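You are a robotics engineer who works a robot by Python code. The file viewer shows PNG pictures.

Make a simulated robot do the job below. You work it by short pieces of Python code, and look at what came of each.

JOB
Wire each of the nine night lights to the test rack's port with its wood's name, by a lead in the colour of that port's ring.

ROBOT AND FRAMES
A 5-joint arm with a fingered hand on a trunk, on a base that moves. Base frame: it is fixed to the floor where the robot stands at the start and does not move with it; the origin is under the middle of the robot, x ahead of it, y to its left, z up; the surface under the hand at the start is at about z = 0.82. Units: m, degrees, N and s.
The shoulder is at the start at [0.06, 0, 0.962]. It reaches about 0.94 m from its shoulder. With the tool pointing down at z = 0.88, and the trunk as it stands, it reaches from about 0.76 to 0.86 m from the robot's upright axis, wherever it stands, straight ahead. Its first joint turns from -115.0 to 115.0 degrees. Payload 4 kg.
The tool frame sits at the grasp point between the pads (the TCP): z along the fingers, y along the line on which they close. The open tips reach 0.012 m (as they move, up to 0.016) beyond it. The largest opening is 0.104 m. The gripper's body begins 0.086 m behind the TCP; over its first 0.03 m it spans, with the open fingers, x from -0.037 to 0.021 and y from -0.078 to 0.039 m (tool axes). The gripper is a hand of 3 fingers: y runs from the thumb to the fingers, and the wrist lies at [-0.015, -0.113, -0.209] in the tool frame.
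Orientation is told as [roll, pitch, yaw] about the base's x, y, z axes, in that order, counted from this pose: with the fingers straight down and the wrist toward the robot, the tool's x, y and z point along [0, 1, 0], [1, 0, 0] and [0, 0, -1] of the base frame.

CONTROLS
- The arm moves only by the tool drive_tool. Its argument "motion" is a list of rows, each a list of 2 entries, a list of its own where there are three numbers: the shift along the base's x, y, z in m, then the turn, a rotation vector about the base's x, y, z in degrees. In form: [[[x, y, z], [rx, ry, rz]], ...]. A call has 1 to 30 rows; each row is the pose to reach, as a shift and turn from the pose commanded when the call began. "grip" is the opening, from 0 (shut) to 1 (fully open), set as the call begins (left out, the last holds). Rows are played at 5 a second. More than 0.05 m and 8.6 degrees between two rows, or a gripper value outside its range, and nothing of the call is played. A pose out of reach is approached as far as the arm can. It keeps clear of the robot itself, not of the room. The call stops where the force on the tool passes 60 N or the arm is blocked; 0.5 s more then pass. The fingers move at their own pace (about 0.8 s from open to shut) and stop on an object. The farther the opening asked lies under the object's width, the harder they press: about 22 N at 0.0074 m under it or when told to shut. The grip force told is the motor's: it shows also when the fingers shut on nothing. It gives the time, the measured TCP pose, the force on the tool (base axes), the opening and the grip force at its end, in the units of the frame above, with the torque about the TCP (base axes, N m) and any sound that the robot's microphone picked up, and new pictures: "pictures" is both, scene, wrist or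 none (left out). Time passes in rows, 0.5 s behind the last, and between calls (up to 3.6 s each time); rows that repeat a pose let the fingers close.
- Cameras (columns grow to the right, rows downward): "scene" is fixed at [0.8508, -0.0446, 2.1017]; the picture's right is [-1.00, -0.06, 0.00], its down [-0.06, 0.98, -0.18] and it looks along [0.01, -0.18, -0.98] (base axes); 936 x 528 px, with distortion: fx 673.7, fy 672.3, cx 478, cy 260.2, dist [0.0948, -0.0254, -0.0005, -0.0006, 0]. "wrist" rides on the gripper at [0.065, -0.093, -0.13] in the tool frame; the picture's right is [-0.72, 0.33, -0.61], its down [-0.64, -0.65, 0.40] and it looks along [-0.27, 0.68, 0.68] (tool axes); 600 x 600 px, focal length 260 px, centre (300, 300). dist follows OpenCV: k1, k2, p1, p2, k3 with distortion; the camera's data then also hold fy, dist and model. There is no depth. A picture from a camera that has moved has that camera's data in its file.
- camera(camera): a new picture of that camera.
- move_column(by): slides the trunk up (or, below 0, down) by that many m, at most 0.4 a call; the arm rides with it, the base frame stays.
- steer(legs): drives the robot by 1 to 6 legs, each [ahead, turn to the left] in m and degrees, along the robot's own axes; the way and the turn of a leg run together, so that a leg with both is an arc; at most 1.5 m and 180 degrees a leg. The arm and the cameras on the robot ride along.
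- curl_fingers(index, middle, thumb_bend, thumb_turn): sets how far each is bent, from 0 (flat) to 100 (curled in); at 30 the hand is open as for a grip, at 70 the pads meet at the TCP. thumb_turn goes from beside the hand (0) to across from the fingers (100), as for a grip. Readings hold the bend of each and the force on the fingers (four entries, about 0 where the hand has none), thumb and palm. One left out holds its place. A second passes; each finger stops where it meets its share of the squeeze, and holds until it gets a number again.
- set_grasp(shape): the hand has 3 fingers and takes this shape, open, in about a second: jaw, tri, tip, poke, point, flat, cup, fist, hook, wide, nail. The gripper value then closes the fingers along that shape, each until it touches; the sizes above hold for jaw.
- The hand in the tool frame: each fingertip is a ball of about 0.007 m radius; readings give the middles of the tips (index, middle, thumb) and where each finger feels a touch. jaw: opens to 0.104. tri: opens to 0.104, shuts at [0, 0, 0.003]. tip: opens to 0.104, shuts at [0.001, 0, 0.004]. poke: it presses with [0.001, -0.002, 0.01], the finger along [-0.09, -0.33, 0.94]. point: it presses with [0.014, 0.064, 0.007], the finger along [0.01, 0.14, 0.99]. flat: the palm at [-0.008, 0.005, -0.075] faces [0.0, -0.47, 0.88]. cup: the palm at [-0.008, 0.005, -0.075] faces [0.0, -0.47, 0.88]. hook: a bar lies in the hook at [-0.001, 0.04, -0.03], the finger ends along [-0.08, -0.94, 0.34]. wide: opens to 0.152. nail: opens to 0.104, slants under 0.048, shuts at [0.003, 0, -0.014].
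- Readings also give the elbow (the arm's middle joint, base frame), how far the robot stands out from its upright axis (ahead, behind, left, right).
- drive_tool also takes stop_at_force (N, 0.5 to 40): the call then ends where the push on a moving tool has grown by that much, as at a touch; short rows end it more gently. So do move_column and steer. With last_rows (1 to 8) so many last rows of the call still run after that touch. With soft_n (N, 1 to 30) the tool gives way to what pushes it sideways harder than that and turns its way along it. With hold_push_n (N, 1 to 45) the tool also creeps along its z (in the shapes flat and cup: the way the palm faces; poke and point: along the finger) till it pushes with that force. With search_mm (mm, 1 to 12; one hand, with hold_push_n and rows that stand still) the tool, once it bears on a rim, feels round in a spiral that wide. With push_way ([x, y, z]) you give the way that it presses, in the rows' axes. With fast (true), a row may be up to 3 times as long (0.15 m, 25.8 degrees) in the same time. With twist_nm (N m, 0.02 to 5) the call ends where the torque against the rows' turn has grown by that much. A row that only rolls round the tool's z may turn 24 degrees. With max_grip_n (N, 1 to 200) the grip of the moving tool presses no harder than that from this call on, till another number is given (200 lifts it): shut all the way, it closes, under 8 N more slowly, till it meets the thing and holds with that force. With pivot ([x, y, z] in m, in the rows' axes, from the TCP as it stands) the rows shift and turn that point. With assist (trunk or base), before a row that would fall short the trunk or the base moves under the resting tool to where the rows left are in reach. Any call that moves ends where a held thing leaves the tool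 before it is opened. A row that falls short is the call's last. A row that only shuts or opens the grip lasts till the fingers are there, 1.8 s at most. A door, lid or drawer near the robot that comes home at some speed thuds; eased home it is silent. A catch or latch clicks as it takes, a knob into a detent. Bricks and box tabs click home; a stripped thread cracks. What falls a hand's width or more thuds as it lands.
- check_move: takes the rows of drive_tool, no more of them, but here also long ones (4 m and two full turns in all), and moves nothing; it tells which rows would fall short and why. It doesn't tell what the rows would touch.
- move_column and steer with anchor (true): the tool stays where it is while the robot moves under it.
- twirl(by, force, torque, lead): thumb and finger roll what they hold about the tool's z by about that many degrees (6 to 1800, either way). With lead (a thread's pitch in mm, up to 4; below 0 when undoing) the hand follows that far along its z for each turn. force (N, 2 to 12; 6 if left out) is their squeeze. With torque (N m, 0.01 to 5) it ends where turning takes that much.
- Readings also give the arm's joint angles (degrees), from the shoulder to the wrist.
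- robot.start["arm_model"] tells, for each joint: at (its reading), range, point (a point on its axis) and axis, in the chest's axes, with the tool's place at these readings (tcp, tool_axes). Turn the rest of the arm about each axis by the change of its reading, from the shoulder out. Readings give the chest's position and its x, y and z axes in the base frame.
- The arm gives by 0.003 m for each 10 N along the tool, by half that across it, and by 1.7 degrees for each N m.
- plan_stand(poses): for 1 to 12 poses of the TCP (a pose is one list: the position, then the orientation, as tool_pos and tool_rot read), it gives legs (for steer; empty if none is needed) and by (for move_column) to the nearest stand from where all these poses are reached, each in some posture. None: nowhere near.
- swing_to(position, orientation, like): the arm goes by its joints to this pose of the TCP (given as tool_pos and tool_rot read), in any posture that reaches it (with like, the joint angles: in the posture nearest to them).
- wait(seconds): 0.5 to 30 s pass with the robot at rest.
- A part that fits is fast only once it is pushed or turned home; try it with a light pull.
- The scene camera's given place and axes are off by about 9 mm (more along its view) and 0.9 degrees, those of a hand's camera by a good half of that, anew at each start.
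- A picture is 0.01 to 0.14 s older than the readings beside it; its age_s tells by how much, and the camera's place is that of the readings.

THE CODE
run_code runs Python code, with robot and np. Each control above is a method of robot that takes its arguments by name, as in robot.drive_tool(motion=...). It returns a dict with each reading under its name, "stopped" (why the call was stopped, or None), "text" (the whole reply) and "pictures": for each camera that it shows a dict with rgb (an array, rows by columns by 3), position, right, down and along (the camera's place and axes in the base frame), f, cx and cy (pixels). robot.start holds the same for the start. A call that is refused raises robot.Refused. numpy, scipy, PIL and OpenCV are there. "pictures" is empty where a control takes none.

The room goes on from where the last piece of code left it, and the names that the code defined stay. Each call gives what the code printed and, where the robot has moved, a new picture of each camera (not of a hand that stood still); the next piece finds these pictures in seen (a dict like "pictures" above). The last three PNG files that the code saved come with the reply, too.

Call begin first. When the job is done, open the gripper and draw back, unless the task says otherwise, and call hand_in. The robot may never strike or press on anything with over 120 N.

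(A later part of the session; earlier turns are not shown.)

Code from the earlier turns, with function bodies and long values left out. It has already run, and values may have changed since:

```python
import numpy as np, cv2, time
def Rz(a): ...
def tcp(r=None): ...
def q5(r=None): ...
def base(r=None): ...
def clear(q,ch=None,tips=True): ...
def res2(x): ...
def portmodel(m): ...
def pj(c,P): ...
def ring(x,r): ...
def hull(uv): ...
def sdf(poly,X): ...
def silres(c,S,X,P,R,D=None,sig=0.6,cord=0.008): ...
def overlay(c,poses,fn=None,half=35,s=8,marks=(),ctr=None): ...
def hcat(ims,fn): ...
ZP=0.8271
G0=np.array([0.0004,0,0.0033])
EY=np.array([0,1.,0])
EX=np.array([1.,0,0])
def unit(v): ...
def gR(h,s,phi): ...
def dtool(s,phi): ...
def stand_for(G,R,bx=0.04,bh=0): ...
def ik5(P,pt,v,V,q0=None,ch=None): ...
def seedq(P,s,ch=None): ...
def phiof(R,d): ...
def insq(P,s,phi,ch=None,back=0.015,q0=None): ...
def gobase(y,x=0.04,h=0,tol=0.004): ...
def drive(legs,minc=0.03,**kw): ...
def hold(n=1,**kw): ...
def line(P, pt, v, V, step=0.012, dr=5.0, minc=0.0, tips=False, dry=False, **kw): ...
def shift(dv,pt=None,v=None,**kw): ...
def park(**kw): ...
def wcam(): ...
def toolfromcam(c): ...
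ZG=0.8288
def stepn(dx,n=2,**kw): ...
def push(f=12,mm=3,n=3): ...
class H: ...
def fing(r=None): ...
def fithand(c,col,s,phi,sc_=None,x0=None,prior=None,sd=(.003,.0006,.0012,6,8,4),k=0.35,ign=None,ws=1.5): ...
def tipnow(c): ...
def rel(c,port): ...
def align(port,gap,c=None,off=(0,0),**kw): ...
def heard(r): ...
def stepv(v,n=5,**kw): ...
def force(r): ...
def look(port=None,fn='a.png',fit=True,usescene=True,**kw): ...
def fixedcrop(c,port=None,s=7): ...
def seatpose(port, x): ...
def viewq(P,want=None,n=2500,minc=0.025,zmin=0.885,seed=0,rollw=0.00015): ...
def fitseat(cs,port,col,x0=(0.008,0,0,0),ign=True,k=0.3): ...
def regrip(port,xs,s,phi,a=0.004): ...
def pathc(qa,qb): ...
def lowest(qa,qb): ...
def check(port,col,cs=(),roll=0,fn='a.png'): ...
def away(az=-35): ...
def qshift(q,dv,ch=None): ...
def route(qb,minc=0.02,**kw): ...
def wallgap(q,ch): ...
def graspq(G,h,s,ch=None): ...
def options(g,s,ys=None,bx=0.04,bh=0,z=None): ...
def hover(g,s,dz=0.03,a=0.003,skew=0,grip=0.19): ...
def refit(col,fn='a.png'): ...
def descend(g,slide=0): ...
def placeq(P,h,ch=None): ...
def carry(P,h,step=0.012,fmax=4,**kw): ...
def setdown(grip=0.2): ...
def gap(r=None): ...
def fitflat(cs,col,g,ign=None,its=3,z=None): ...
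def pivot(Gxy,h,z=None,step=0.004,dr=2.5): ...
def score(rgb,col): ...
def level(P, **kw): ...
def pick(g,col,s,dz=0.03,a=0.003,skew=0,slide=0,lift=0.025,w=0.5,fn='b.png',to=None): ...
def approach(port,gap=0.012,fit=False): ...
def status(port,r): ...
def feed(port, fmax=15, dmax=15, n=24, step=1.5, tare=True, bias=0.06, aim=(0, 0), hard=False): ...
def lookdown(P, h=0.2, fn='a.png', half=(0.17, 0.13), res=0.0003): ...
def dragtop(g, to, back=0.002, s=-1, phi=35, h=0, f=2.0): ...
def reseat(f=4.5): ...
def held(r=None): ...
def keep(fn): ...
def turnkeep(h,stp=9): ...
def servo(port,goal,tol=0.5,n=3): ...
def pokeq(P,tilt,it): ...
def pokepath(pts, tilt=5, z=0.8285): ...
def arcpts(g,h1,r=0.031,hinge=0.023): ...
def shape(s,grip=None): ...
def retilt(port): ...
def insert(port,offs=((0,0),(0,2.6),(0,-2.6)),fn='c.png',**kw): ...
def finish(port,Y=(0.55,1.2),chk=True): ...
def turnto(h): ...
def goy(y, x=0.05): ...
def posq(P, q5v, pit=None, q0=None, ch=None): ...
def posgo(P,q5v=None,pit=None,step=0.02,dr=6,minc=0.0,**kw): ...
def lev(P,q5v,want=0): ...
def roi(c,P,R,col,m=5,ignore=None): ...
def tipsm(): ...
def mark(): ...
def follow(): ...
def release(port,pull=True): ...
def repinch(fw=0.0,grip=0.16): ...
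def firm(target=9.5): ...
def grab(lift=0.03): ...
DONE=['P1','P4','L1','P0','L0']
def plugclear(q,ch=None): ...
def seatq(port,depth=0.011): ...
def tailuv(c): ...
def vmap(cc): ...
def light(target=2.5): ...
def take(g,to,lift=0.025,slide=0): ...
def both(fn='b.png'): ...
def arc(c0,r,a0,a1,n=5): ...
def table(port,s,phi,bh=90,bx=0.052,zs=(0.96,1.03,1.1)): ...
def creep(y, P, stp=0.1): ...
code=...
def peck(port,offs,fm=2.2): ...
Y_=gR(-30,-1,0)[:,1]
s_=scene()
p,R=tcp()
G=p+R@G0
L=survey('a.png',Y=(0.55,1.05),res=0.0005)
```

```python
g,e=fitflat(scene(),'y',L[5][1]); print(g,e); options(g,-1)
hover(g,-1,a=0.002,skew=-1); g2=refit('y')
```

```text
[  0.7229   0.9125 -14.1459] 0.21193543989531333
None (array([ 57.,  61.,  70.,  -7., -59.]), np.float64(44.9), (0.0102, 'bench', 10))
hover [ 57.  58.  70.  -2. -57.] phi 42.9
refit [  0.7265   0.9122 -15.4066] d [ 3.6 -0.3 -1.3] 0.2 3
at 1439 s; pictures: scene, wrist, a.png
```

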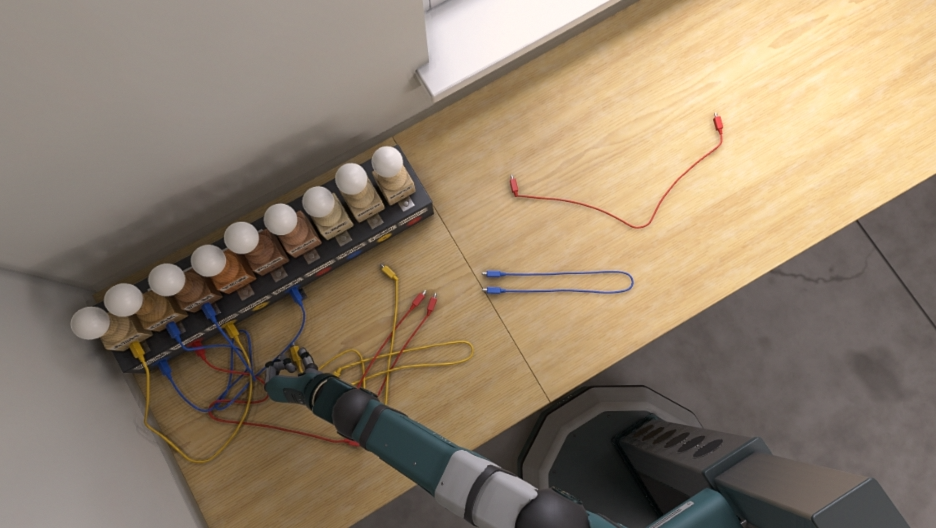

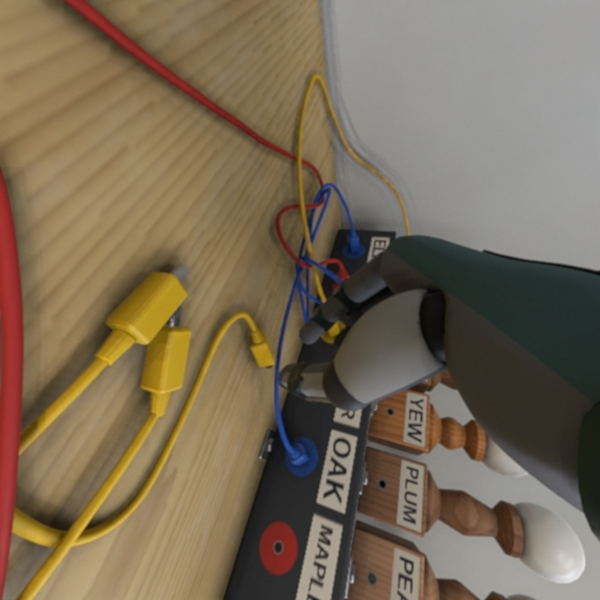

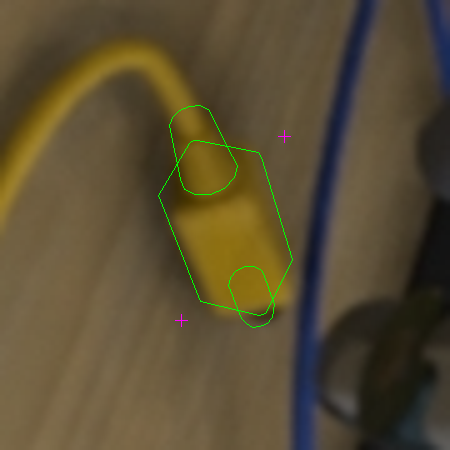

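```python
gg=0.8*H.g+0.2*g2
take(gg,[([0.716,0.908],-17)],lift=0.02)
```

```text
down k 4 err along,left,up [-0.4  0.2  0.4] [1.4, 0.1, 0.0, 0.1, 0.7, 0.0]
  w 0.0077 g 2.7 ff 5.7 3.2 tips [0.0014, 0.0114, 0.0035] [-0.0003, -0.013, 0.0024] touch [[0.0012, 0.0085, 0.008], None, [0.0017, -0.007, 0.0043]] F [0.  0.6 2.8]
pivot phi 40.0 [0.7162 0.9077 0.8294]
  w 0.0074 g 2.8 ff 4.8 2.9 tips [0.0009, 0.0111, 0.0045] [-0.0003, -0.013, 0.0024] touch [[0.0009, 0.0091, 0.0073], None, [0.0006, -0.0074, 0.0041]] F [-0.2  1.2  2.3]
  w 0.0076 g 9.7 ff 9.5 9.5 tips [0.0014, 0.0107, 0.0036] [-0.0001, -0.0121, 0.003] touch [[0.0008, 0.006, 0.0044], None, [0.0019, -0.0055, 0.003]] F [ 0.2 -0.2  0.5]
nominal a,l,u [ 2.4  0.  -2.1] r,p,y [0. 0. 0.] | fit a,l,u [ 3.7 -0.4 -0.6] r,p,y [-11.    5.1  -2.6] 0.168
at 1451 s; pictures: scene, wrist, b.png
```

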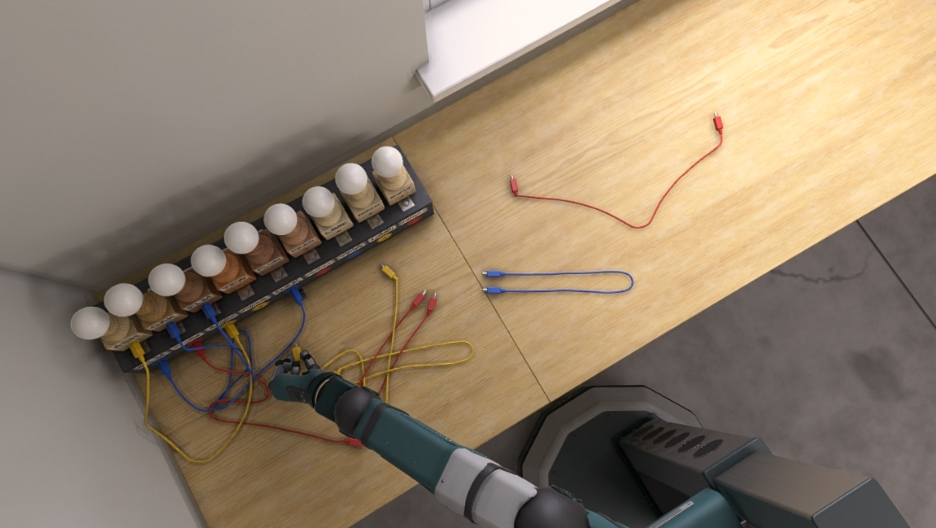

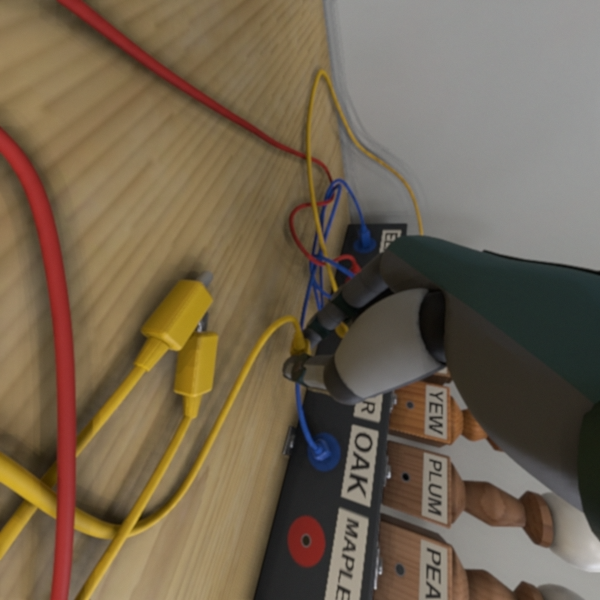

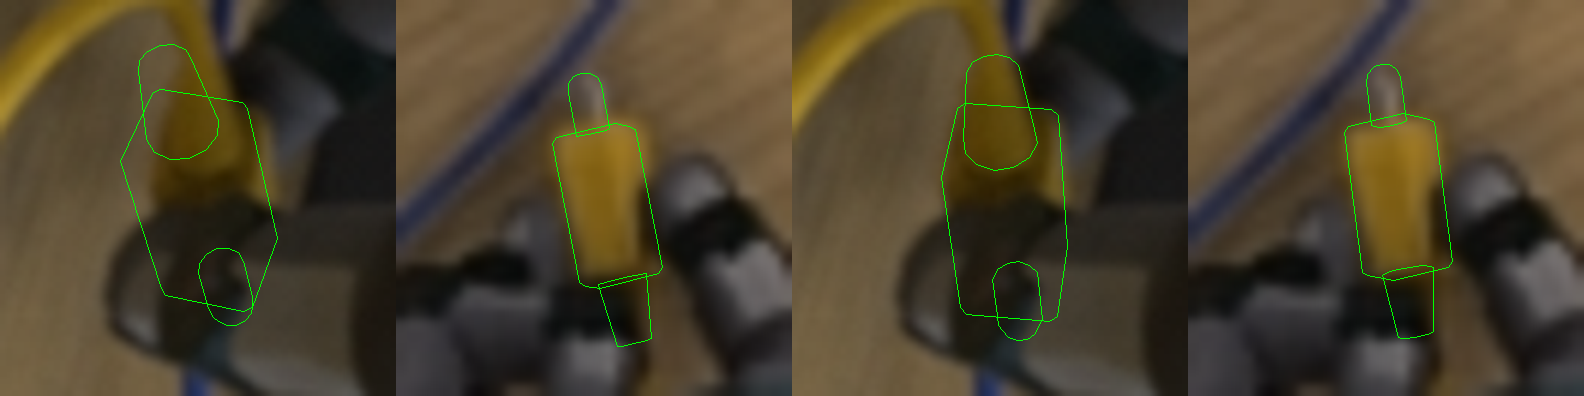

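```python
H.x=H.xh+np.array([0,0,0,0,-1,0]); H.x0=H.x.copy(); t00=tailuv(wcam())
creep(0.62,[0.725,0.895,0.868],stp=0.06)
carry([0.765,0.905,0.866],-8); approach('P3',0.012); hold(2); dt=tailuv(wcam())-t00; print(dt)
c,_=look('P3',fit=False); q=seatq('P3')
if np.hypot(*dt)<1.3: ok=insert('P3',offs=((0,0),))
```

```text
at [0.726 0.868 0.869] heading -23 pitch -4 roll -0 F [-0.1 -0.3  0.7] True
at [0.726 0.866 0.867] heading -26 pitch -4 roll -0 F [ 0.2  0.2 -0.9] True
at [0.726 0.869 0.866] heading -31 pitch -4 roll -0 F [ 0.6 -0.3  0.6] True
base [ 0.052  0.621 89.903] True
carried F [-0.8  0.4 -0.1] w 0.0068 
at port q [ 69.   62.7  55.2  27.6 -96.3] roll 33
  w 0.0065 g 9.9 ff 9.8 9.8 tips [0.0011, 0.0097, 0.0046] [-0.0002, -0.011, 0.0031] touch [[0.0008, 0.0059, 0.0038], None, [0.0008, -0.0059, 0.0035]] F [ 0.2 -0.6  0.2]
[-1.1438 -1.5494]
tip [-12.6   0.8  -0.3] yaw,pitch [-0.1 -0.2] ['L3', 'L4', 'P5']
seat q [ 70.  68.  44.  33. -97.] True (0.0185, 'rack2', 12) (0.0127, 'P2', 9)
at 1462 s; pictures: scene, wrist, a.png
```

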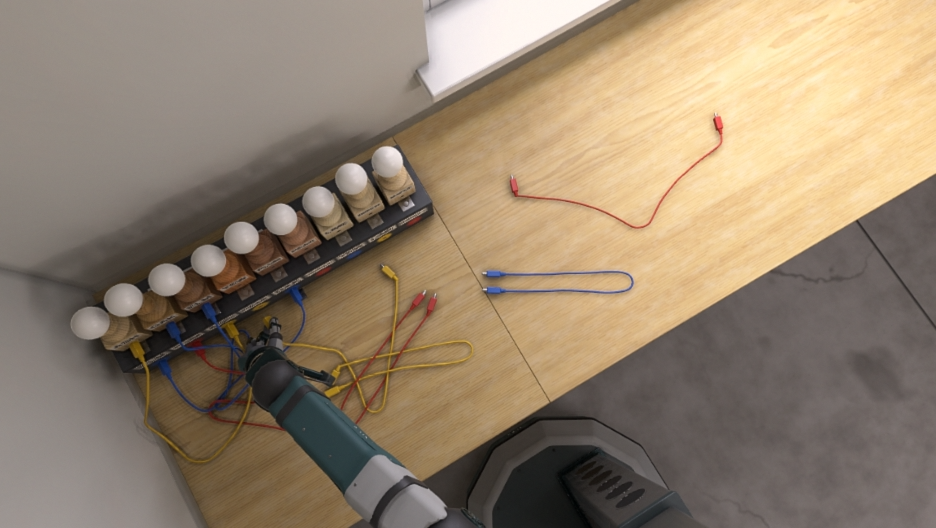

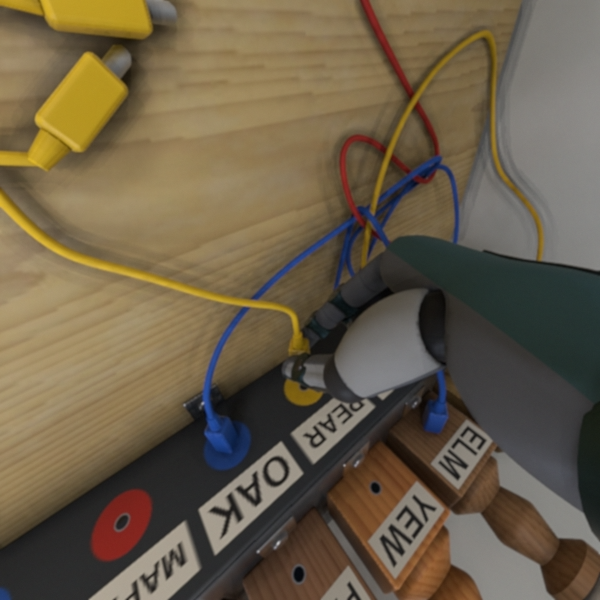

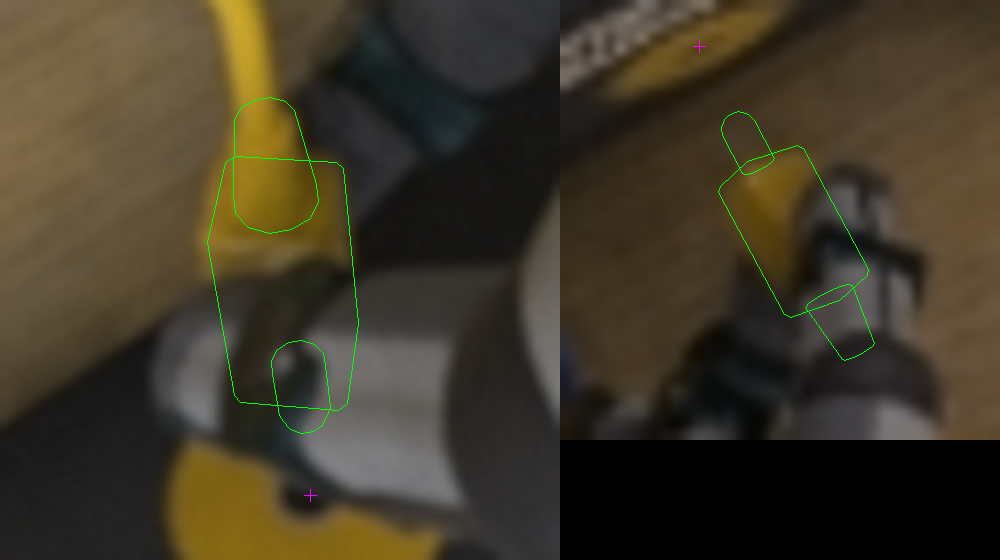

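```python
H.x[4]=2; H.x[5]=-3; H.x[0]=0.0032
ok=insert('P3',offs=((0,0),))
```

```text
[0. 0.] 0.2(-0.5,0.6) F0.0(0.6,0.2) t-0.2,-0.2 | 1.5(-0.1,0.6) F-0.8(-0.4,0.3) t-1.1,-0.2 | 2.9(-0.1,0.0) F-1.7(-0.0,0.4) t-2.1,-0.3 | 2.6(-0.1,-0.8) F-2.5(-0.5,0.8) t-0.5,0.4 | 3.0(0.9,-0.0) F-3.3(-0.1,-0.8) t-0.5,0.2 | 3.6(0.3,-0.1) F-3.9(0.4,-0.8) t-0.6,0.3
4.0(0.2,-0.1) F-4.5(0.7,-1.0) | 4.8(-0.2,-0.7) F-6.4(1.0,-0.8) | 5.4(0.4,0.0) F-7.9(0.6,-1.0) | 6.6(0.4,0.1) F-10.5(1.3,-1.9) | 8.9(0.1,-0.4) F-8.3(1.4,-1.4) {'heard': 'snap'} | 9.5(0.0,-0.5) F-8.3(2.1,-1.7) | 10.6(0.4,0.0) F-10.9(1.9,-3.1)
  w 0.0031 g 21.8 ff 26.4 22.3 tips [0.0005, 0.0096, 0.0037] [0.0011, -0.0104, 0.0029] touch [[0.0005, 0.0045, 0.004], None, [0.0013, -0.0062, 0.0028]] F [-11.    1.9  -3.2]
SNAP
at 1483 s; pictures: scene, wrist, c.png
```

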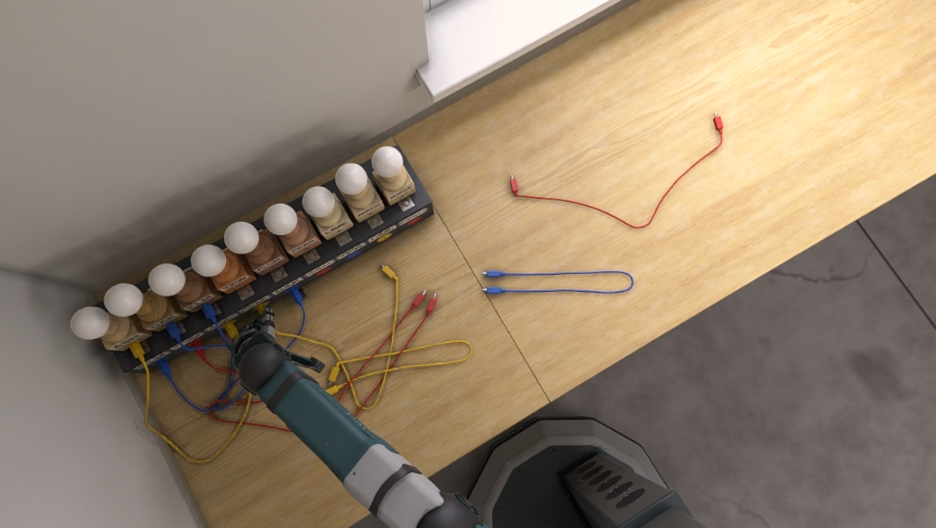

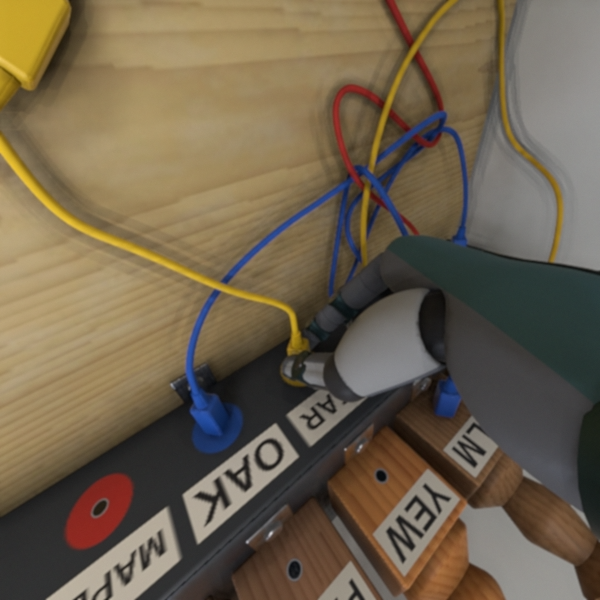

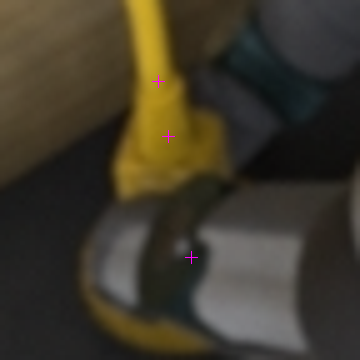

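```python
code='''
def away(az=-35):
    return route([min(base()[2]-az,110),5,108,25,q5()[4]])
'''
exec(code); open('/workdir/lib34.py','a').write(code)
L=finish('P3',Y=(0.45,1.1)); DONE.append('P3')
```

```text
10.7(0.1,-0.3) F-12.7(2.2,-2.7)
light pull [ 2.3  0.6 -0. ] {}
P3 depth 7.9 roll 54 pitch -2.4 yaw 1.8 0.206
0 r 0.5284 0.8959 -129 0.93 | 1 r 0.6940 0.6704 -69 0.92 | 2 r 0.6730 0.6541 -52 0.91 | 3 r 0.8093 1.0561 8 0.69 | 4 y 0.6564 0.8688 122 0.88 | 5 y 0.6303 0.8902 86 0.86 | 6 y 0.7674 0.6919 15 0.84 | 7 y 0.8191 0.9901 -0 0.76 | 8 y 0.8197 0.9253 -0 0.74 | 9 b 0.6364 0.5381 57 0.9 | 10 b 0.6635 0.5219 58 0.9 |
at 1501 s; pictures: scene, wrist, a.png, b.png
```

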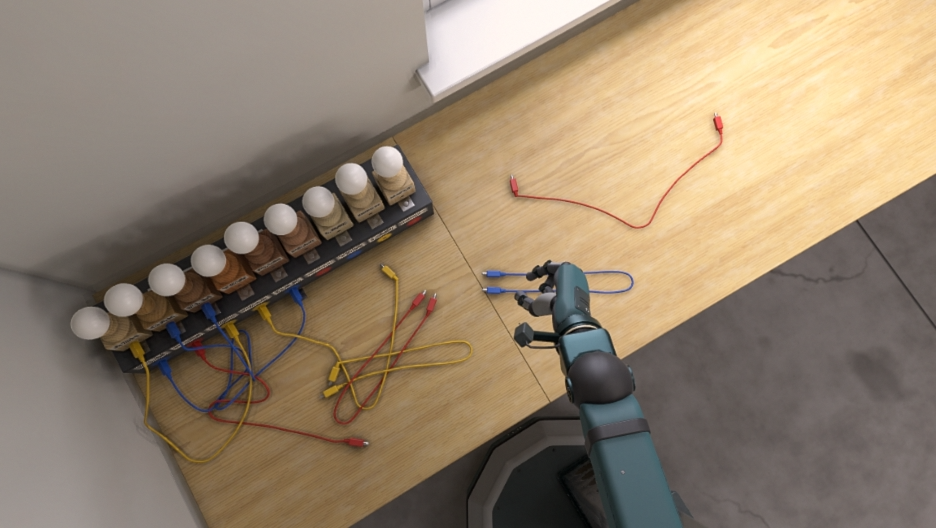

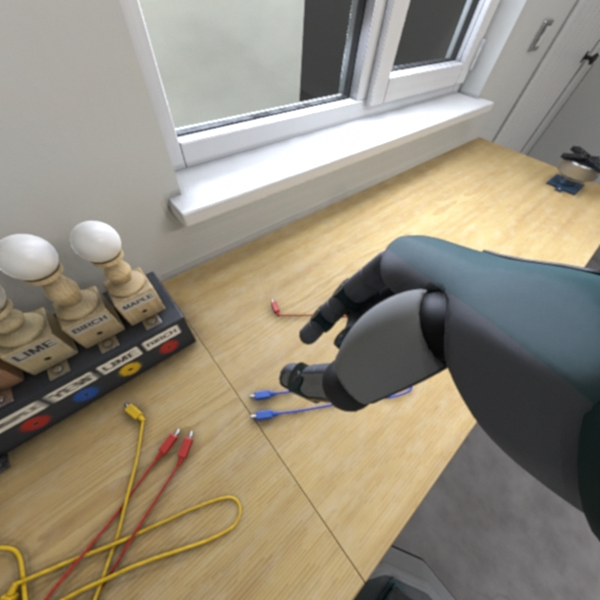

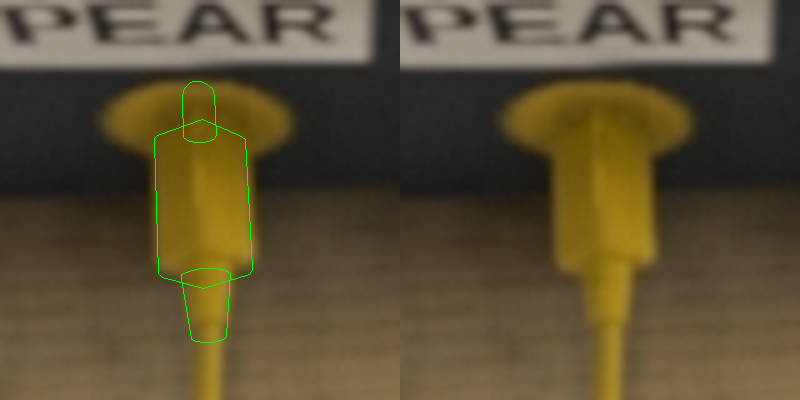

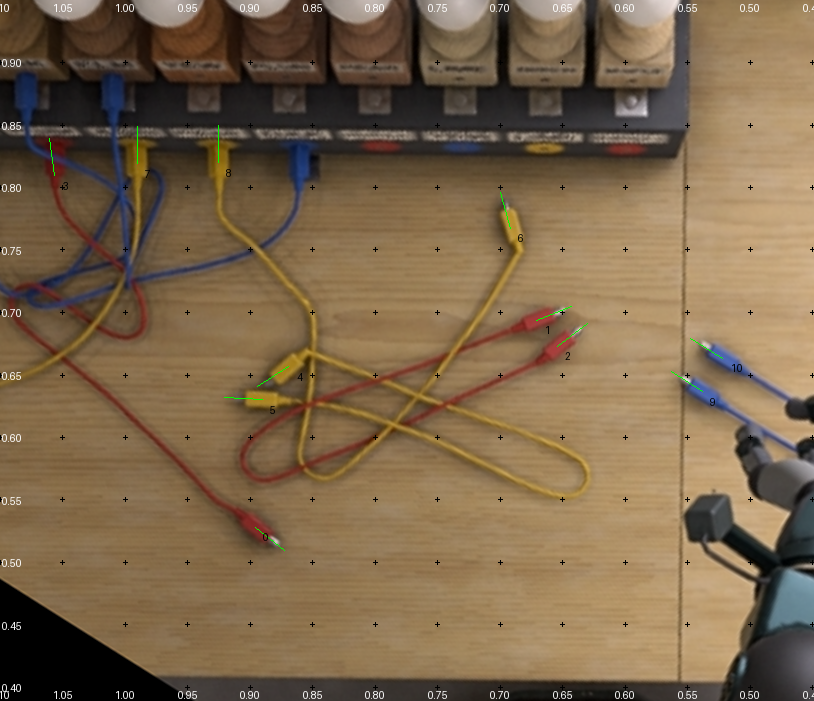

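```python
c=lookdown([0.63,0.80],h=0.2,half=(0.11,0.14),res=0.00022)
```

```text
at 1504 s; pictures: scene, wrist, a.png
```

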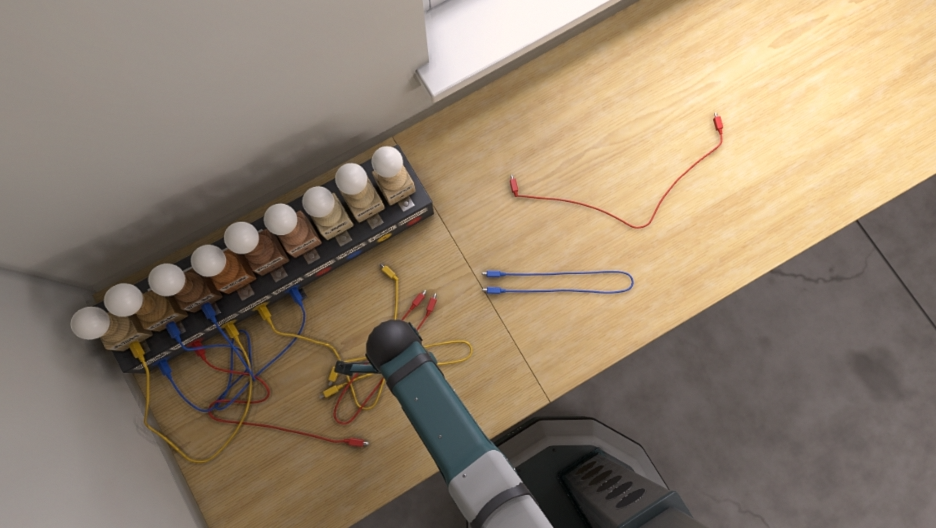

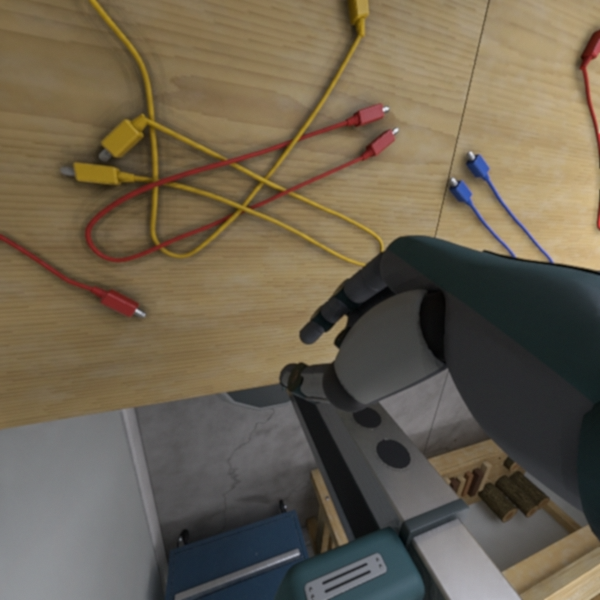

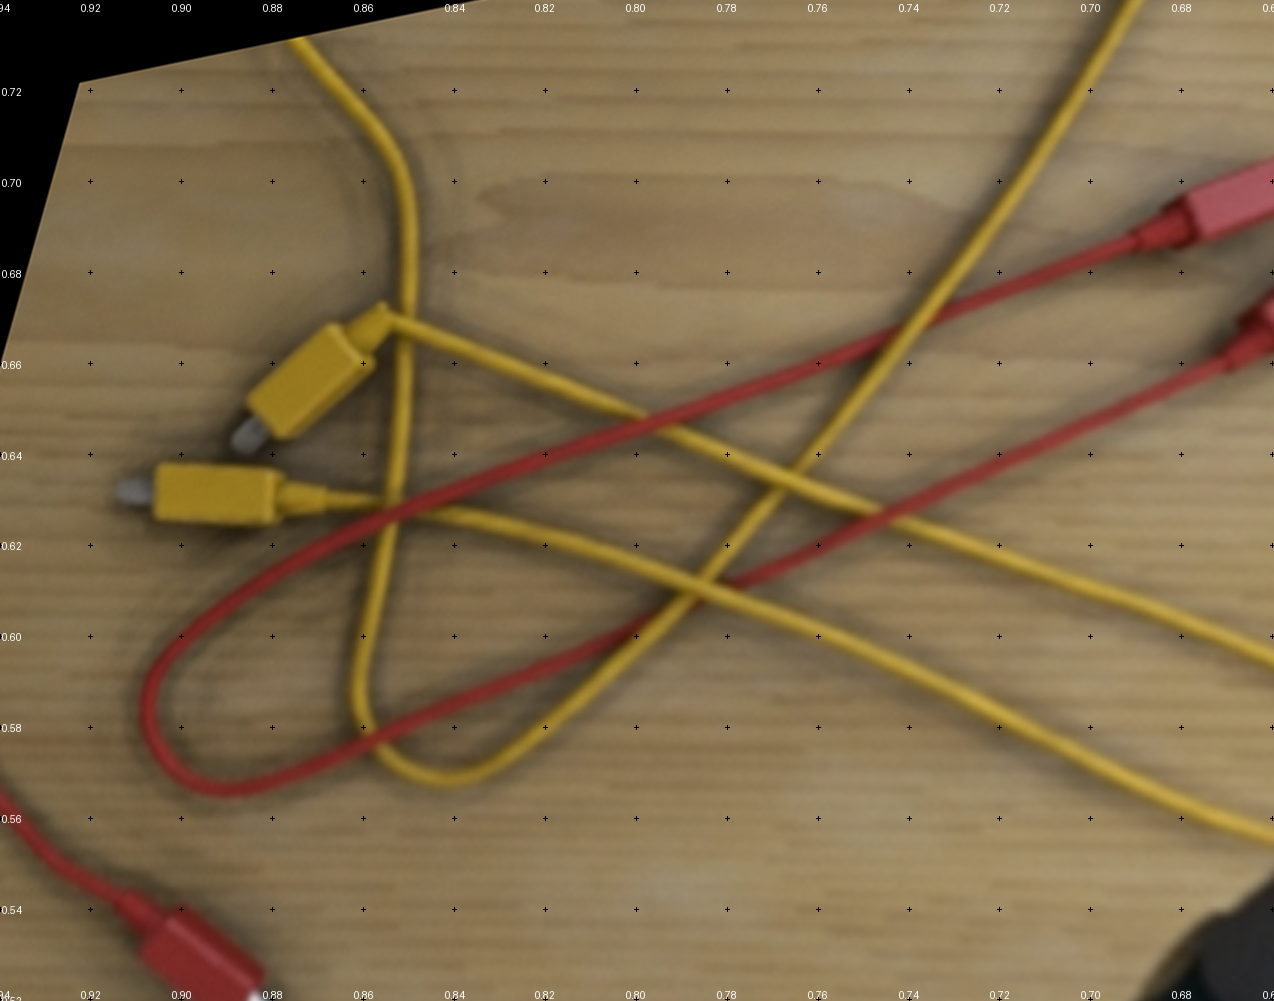

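```python
posgo(tcp()[0]+[0,0,0.03]); goy(0.50); away(-15); L=survey('b.png',Y=(0.55,0.95),res=0.0006)
g=[l[1] for l in L if l[0]=='r' and abs(l[1][0]-0.694)<0.005][0]; g,e=fitflat(scene(),'r',g); print(g,e); options(g,-1)
for h in(-40,-36,-32): print(h,graspq(np.r_[0.70,0.675,ZG],h,-1))
hover(g,-1,a=0.002,grip=0.18); g2=refit('r')
```

```text
at [0.527 0.762 0.967] heading -166 pitch -14 roll 47 F [-0.6 -0.2  0.3] False
base [ 0.051  0.501 89.75 ]
0 r 0.5284 0.8958 -129 0.94 | 1 r 0.6939 0.6704 -69 0.92 | 2 r 0.6730 0.6541 -52 0.9 | 3 y 0.6563 0.8688 123 0.88 | 4 y 0.6302 0.8902 86 0.86 | 5 y 0.7673 0.6918 14 0.84 | 6 y 0.8191 0.9252 -0 0.75 | 
[  0.6939   0.6705 -69.2458] 0.11060352988209077
None (array([ 81.,  46.,  92.,   5., -15.]), np.float64(8.9), (0.0157, 'bench', 10))
-40 (array([ 78.0829,  44.8996, 100.4896, -15.4859, -50.9472]), np.float64(36.55801149744441))
-36 (array([ 77.7695,  45.2045, 103.2263, -22.5244, -56.9415]), np.float64(42.7477554466311))
-32 (array([ 77.4449,  46.258 , 106.1936, -31.9373, -63.6402]), np.float64(50.520865153334015))
hover [ 80.  42.  92.   8. -14.] phi 8.7
refit [  0.6939   0.6694 -69.3723] d [ 0.  -1.  -0.1] 0.245 5
at 1513 s; pictures: scene, wrist, b.png, a.png
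```

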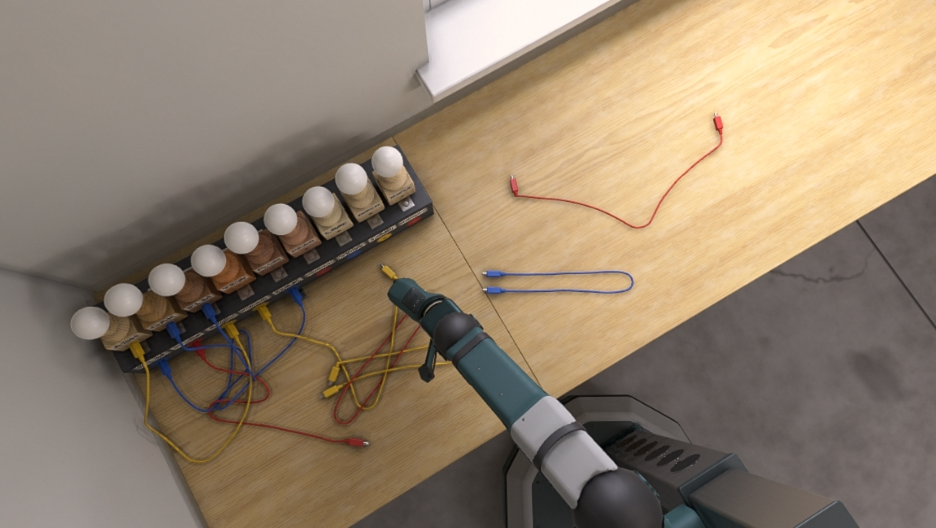

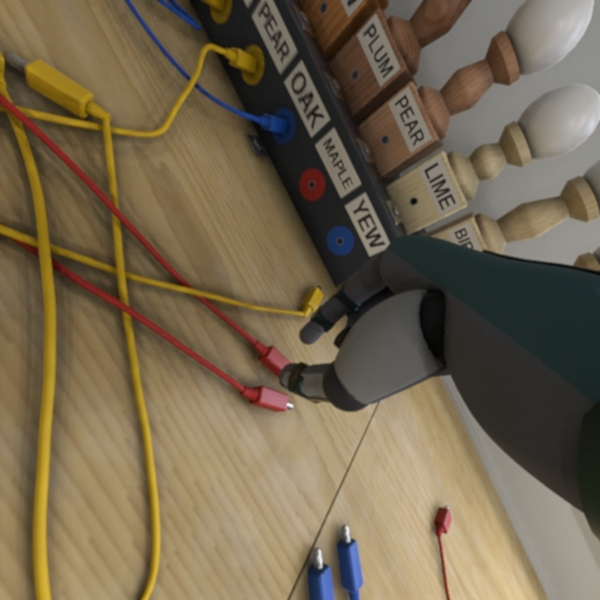

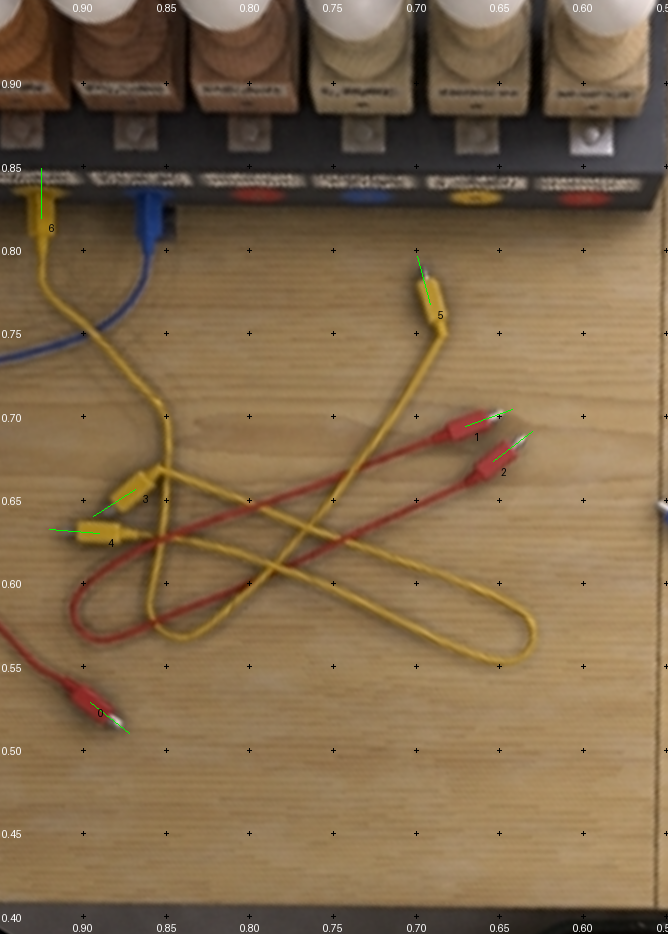

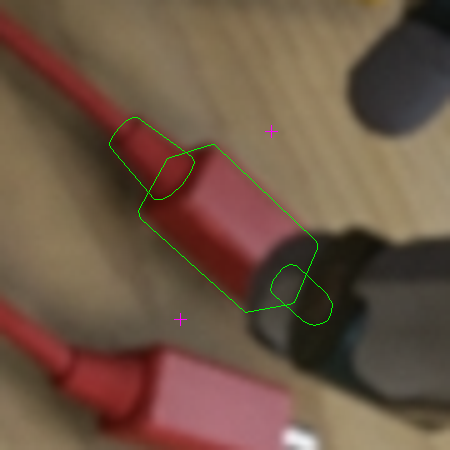

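```python
descend(0.6*H.g+0.4*g2,slide=-0.006); ok=grab(0.02); print(ok)
posgo([0.725,0.615,0.85],step=0.008); posgo([0.74,0.68,0.885],step=0.01); posgo([0.75,0.79,0.875],q5v=-30,step=0.01)
s_=scene(); top(s_,'a.png',Y=(0.55,1.0),X=(0.48,0.88),res=0.0005)
```

```text
down k 3 err along,left,up [-2.  -0.1  0.9] [0.7, 0.1, 0.1, 0.0, 1.0, 0.1]
  w 0.0075 g 9.6 ff 9.7 9.6 tips [0.0005, 0.0108, 0.0041] [0.0, -0.0125, 0.0028] touch [[0.0007, 0.0064, 0.0037], None, [0.0005, -0.0064, 0.0035]] F [-0.3 -0.5 -0.1]
True
at [0.724 0.616 0.852] heading -74 pitch 0 roll -0 F [-0.8 -0.2 -0.1] True
at [0.739 0.678 0.885] heading -70 pitch -0 roll -0 F [ 0.3  0.3 -0.7] True
at [0.751 0.789 0.876] heading -47 pitch 9 roll 3 F [ 0.3  0.2 -0.6] True
at 1531 s; pictures: scene, wrist, a.png
```

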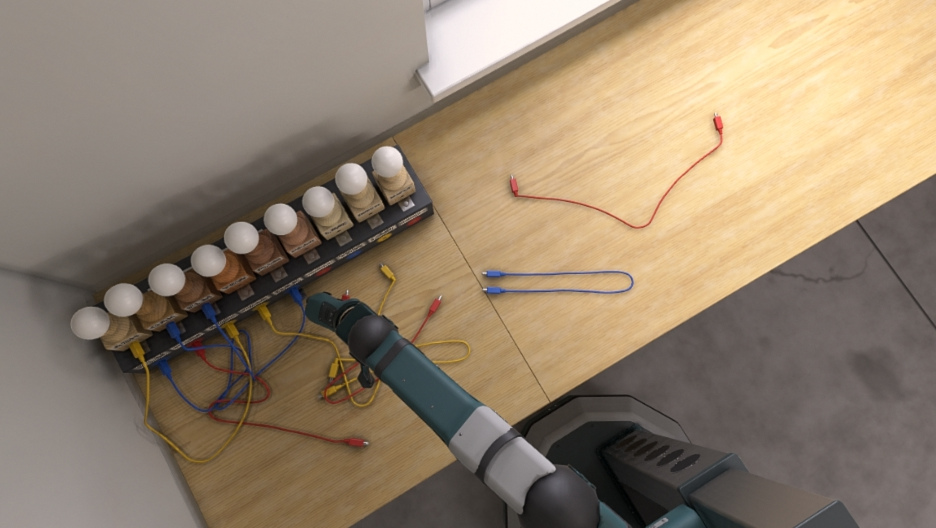

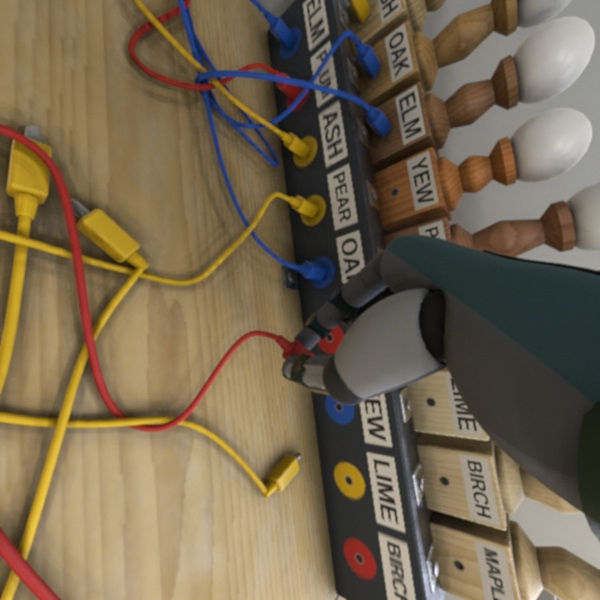

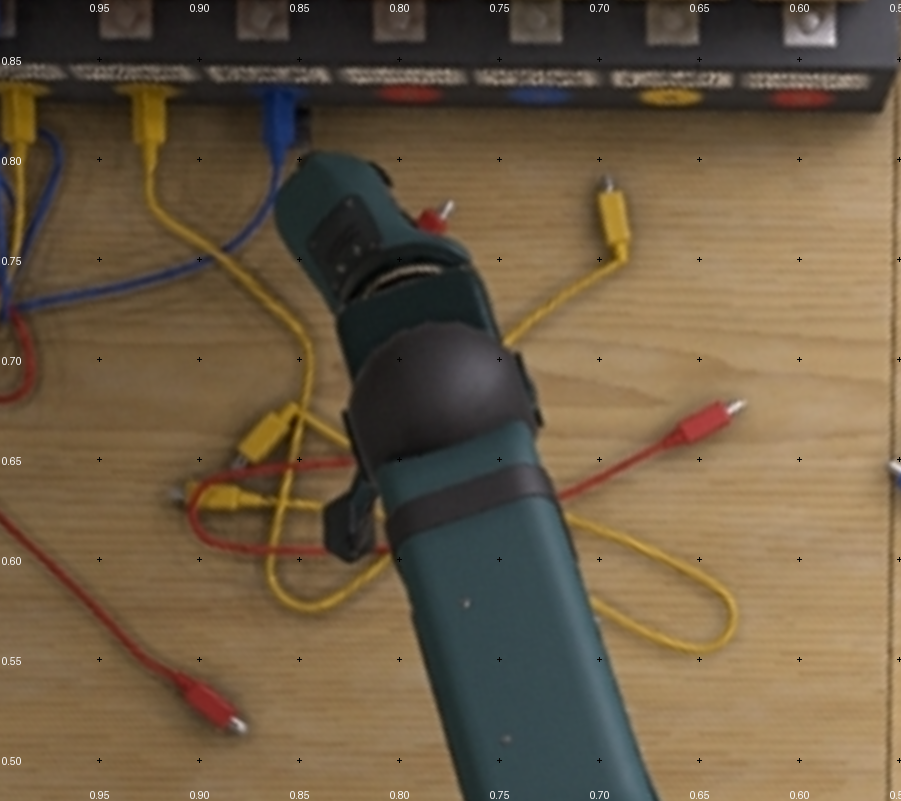

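```python
q=posq(np.array([0.755,0.86,0.885]),-30); print(plugclear(q),clear(q))
posgo([0.755,0.86,0.885],step=0.008)
for h in(-55,-28,-25): print(h,graspq(np.r_[0.74,0.80,ZG],h,-1))
Y_=gR(-55,-1,0)[:,1]; line(np.array([0.742,0.80,0.85]),G0,EY,Y_,step=0.008)
p,R=tcp(); H.phi=phiof(R,Rz(-55)@EX); print(H.phi)
c=wcam(); s_=scene(); top(s_,'a.png',Y=(0.6,0.95),X=(0.58,0.88),res=0.0004)
```

```text
(0.0454, 'P4', 10) (0.0464, 'rack', 12)
at [0.753 0.861 0.885] heading -43 pitch 9 roll 3 F [0.1 0.  0.9] True
-55 (array([ 70.7626,  56.5125,  70.0878,  14.646 , -20.2026]), np.float64(12.475264660289806))
-28 (array([ 68.908 ,  53.1541,  85.0914, -11.2931, -55.4905]), np.float64(41.181290976677474))
-25 (array([ 68.6897,  53.2216,  87.7728, -17.6698, -60.3212]), np.float64(46.54372253538744))
12.69912731366405
at 1537 s; pictures: scene, wrist, a.png
```

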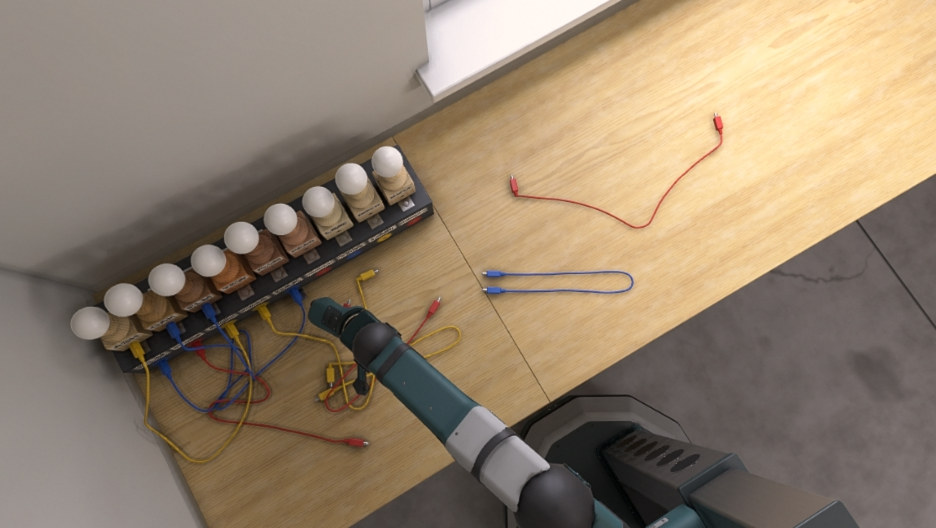

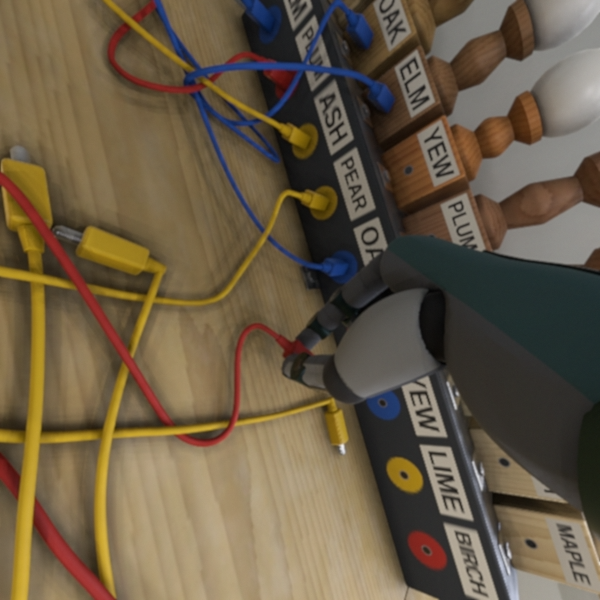

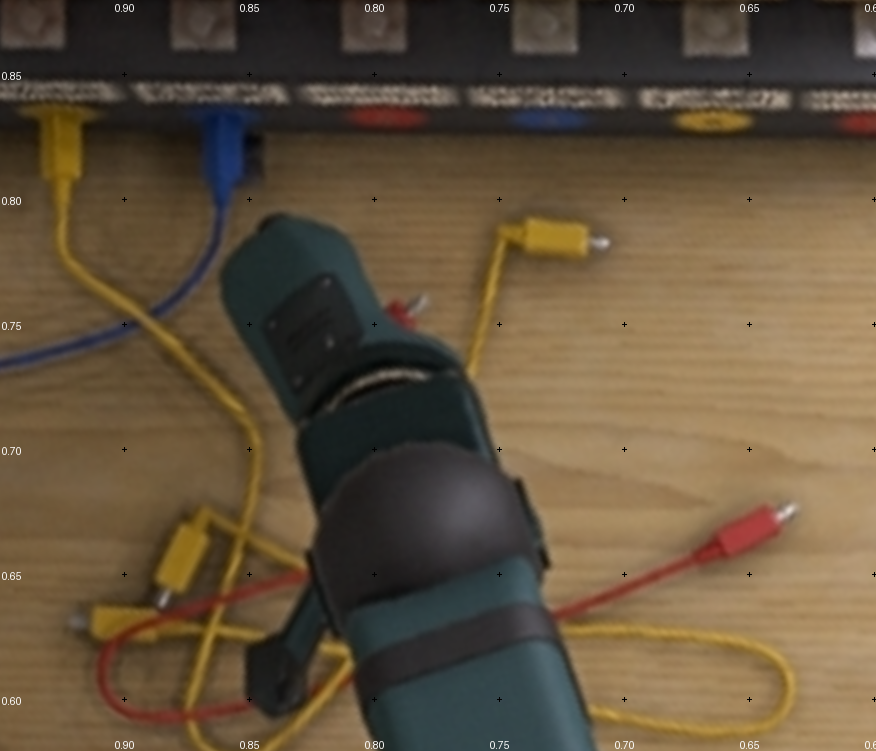

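```python
p,R=tcp(); G=p+R@G0; shift([0,0,0.8300-G[2]],step=0.004,stop_at_force=3); hold(3,grip=0,max_grip_n=3); fing()
pivot([0.742,0.80],-55,z=0.8292); pivot([0.745,0.80],-27,z=0.8292)
p,R=tcp(); H.x=np.r_[0.004,0,ZP-(p+R@G0)[2],0,0,0]
ok=grab(0.02); H.xp=H.x.copy(); mark(); both()
```

```text
w 0.0081 g 2.9 ff 2.7 2.6 tips [0.0011, 0.0104, 0.0053] [-0.0002, -0.0118, 0.0028] touch [[0.0013, 0.0054, 0.0043], None, [-0.0003, -0.0052, 0.0031]] F [0.  0.3 0.1]
pivot phi 12.4 [0.7424 0.7991 0.8294]
  w 0.0081 g 3.0 ff 5.4 3.5 tips [0.0003, 0.01, 0.0035] [0.0004, -0.0132, 0.0038] touch [[0.0019, 0.007, 0.0064], None, [-0.0001, -0.0064, 0.0026]] F [-0.5 -1.5  3.6]
pivot phi 42.4 [0.7447 0.8007 0.8288]
  w 0.0087 g 2.4 ff 4.1 2.0 tips [0.0003, 0.01, 0.0035] [-0.0002, -0.012, 0.002] touch [[0.0021, 0.009, 0.0075], None, [0.0001, -0.0056, 0.0027]] F [0.3 0.6 2.3]
  w 0.0061 g 10.5 ff 8.4 8.3 tips [0.0008, 0.0084, 0.004] [0.0012, -0.0111, 0.0034] touch [[0.0004, 0.0062, 0.004], None, [0.0007, -0.0058, 0.0037]] F [ 0.1 -0.8  0.6]
nominal a,l,u [ 4.   0.  -1.7] r,p,y [0. 0. 0.] | fit a,l,u [ 4.9 -0.7 -2.3] r,p,y [-8.7 -0.9 -4. ] 0.128
at 1549 s; pictures: scene, wrist, b.png
```

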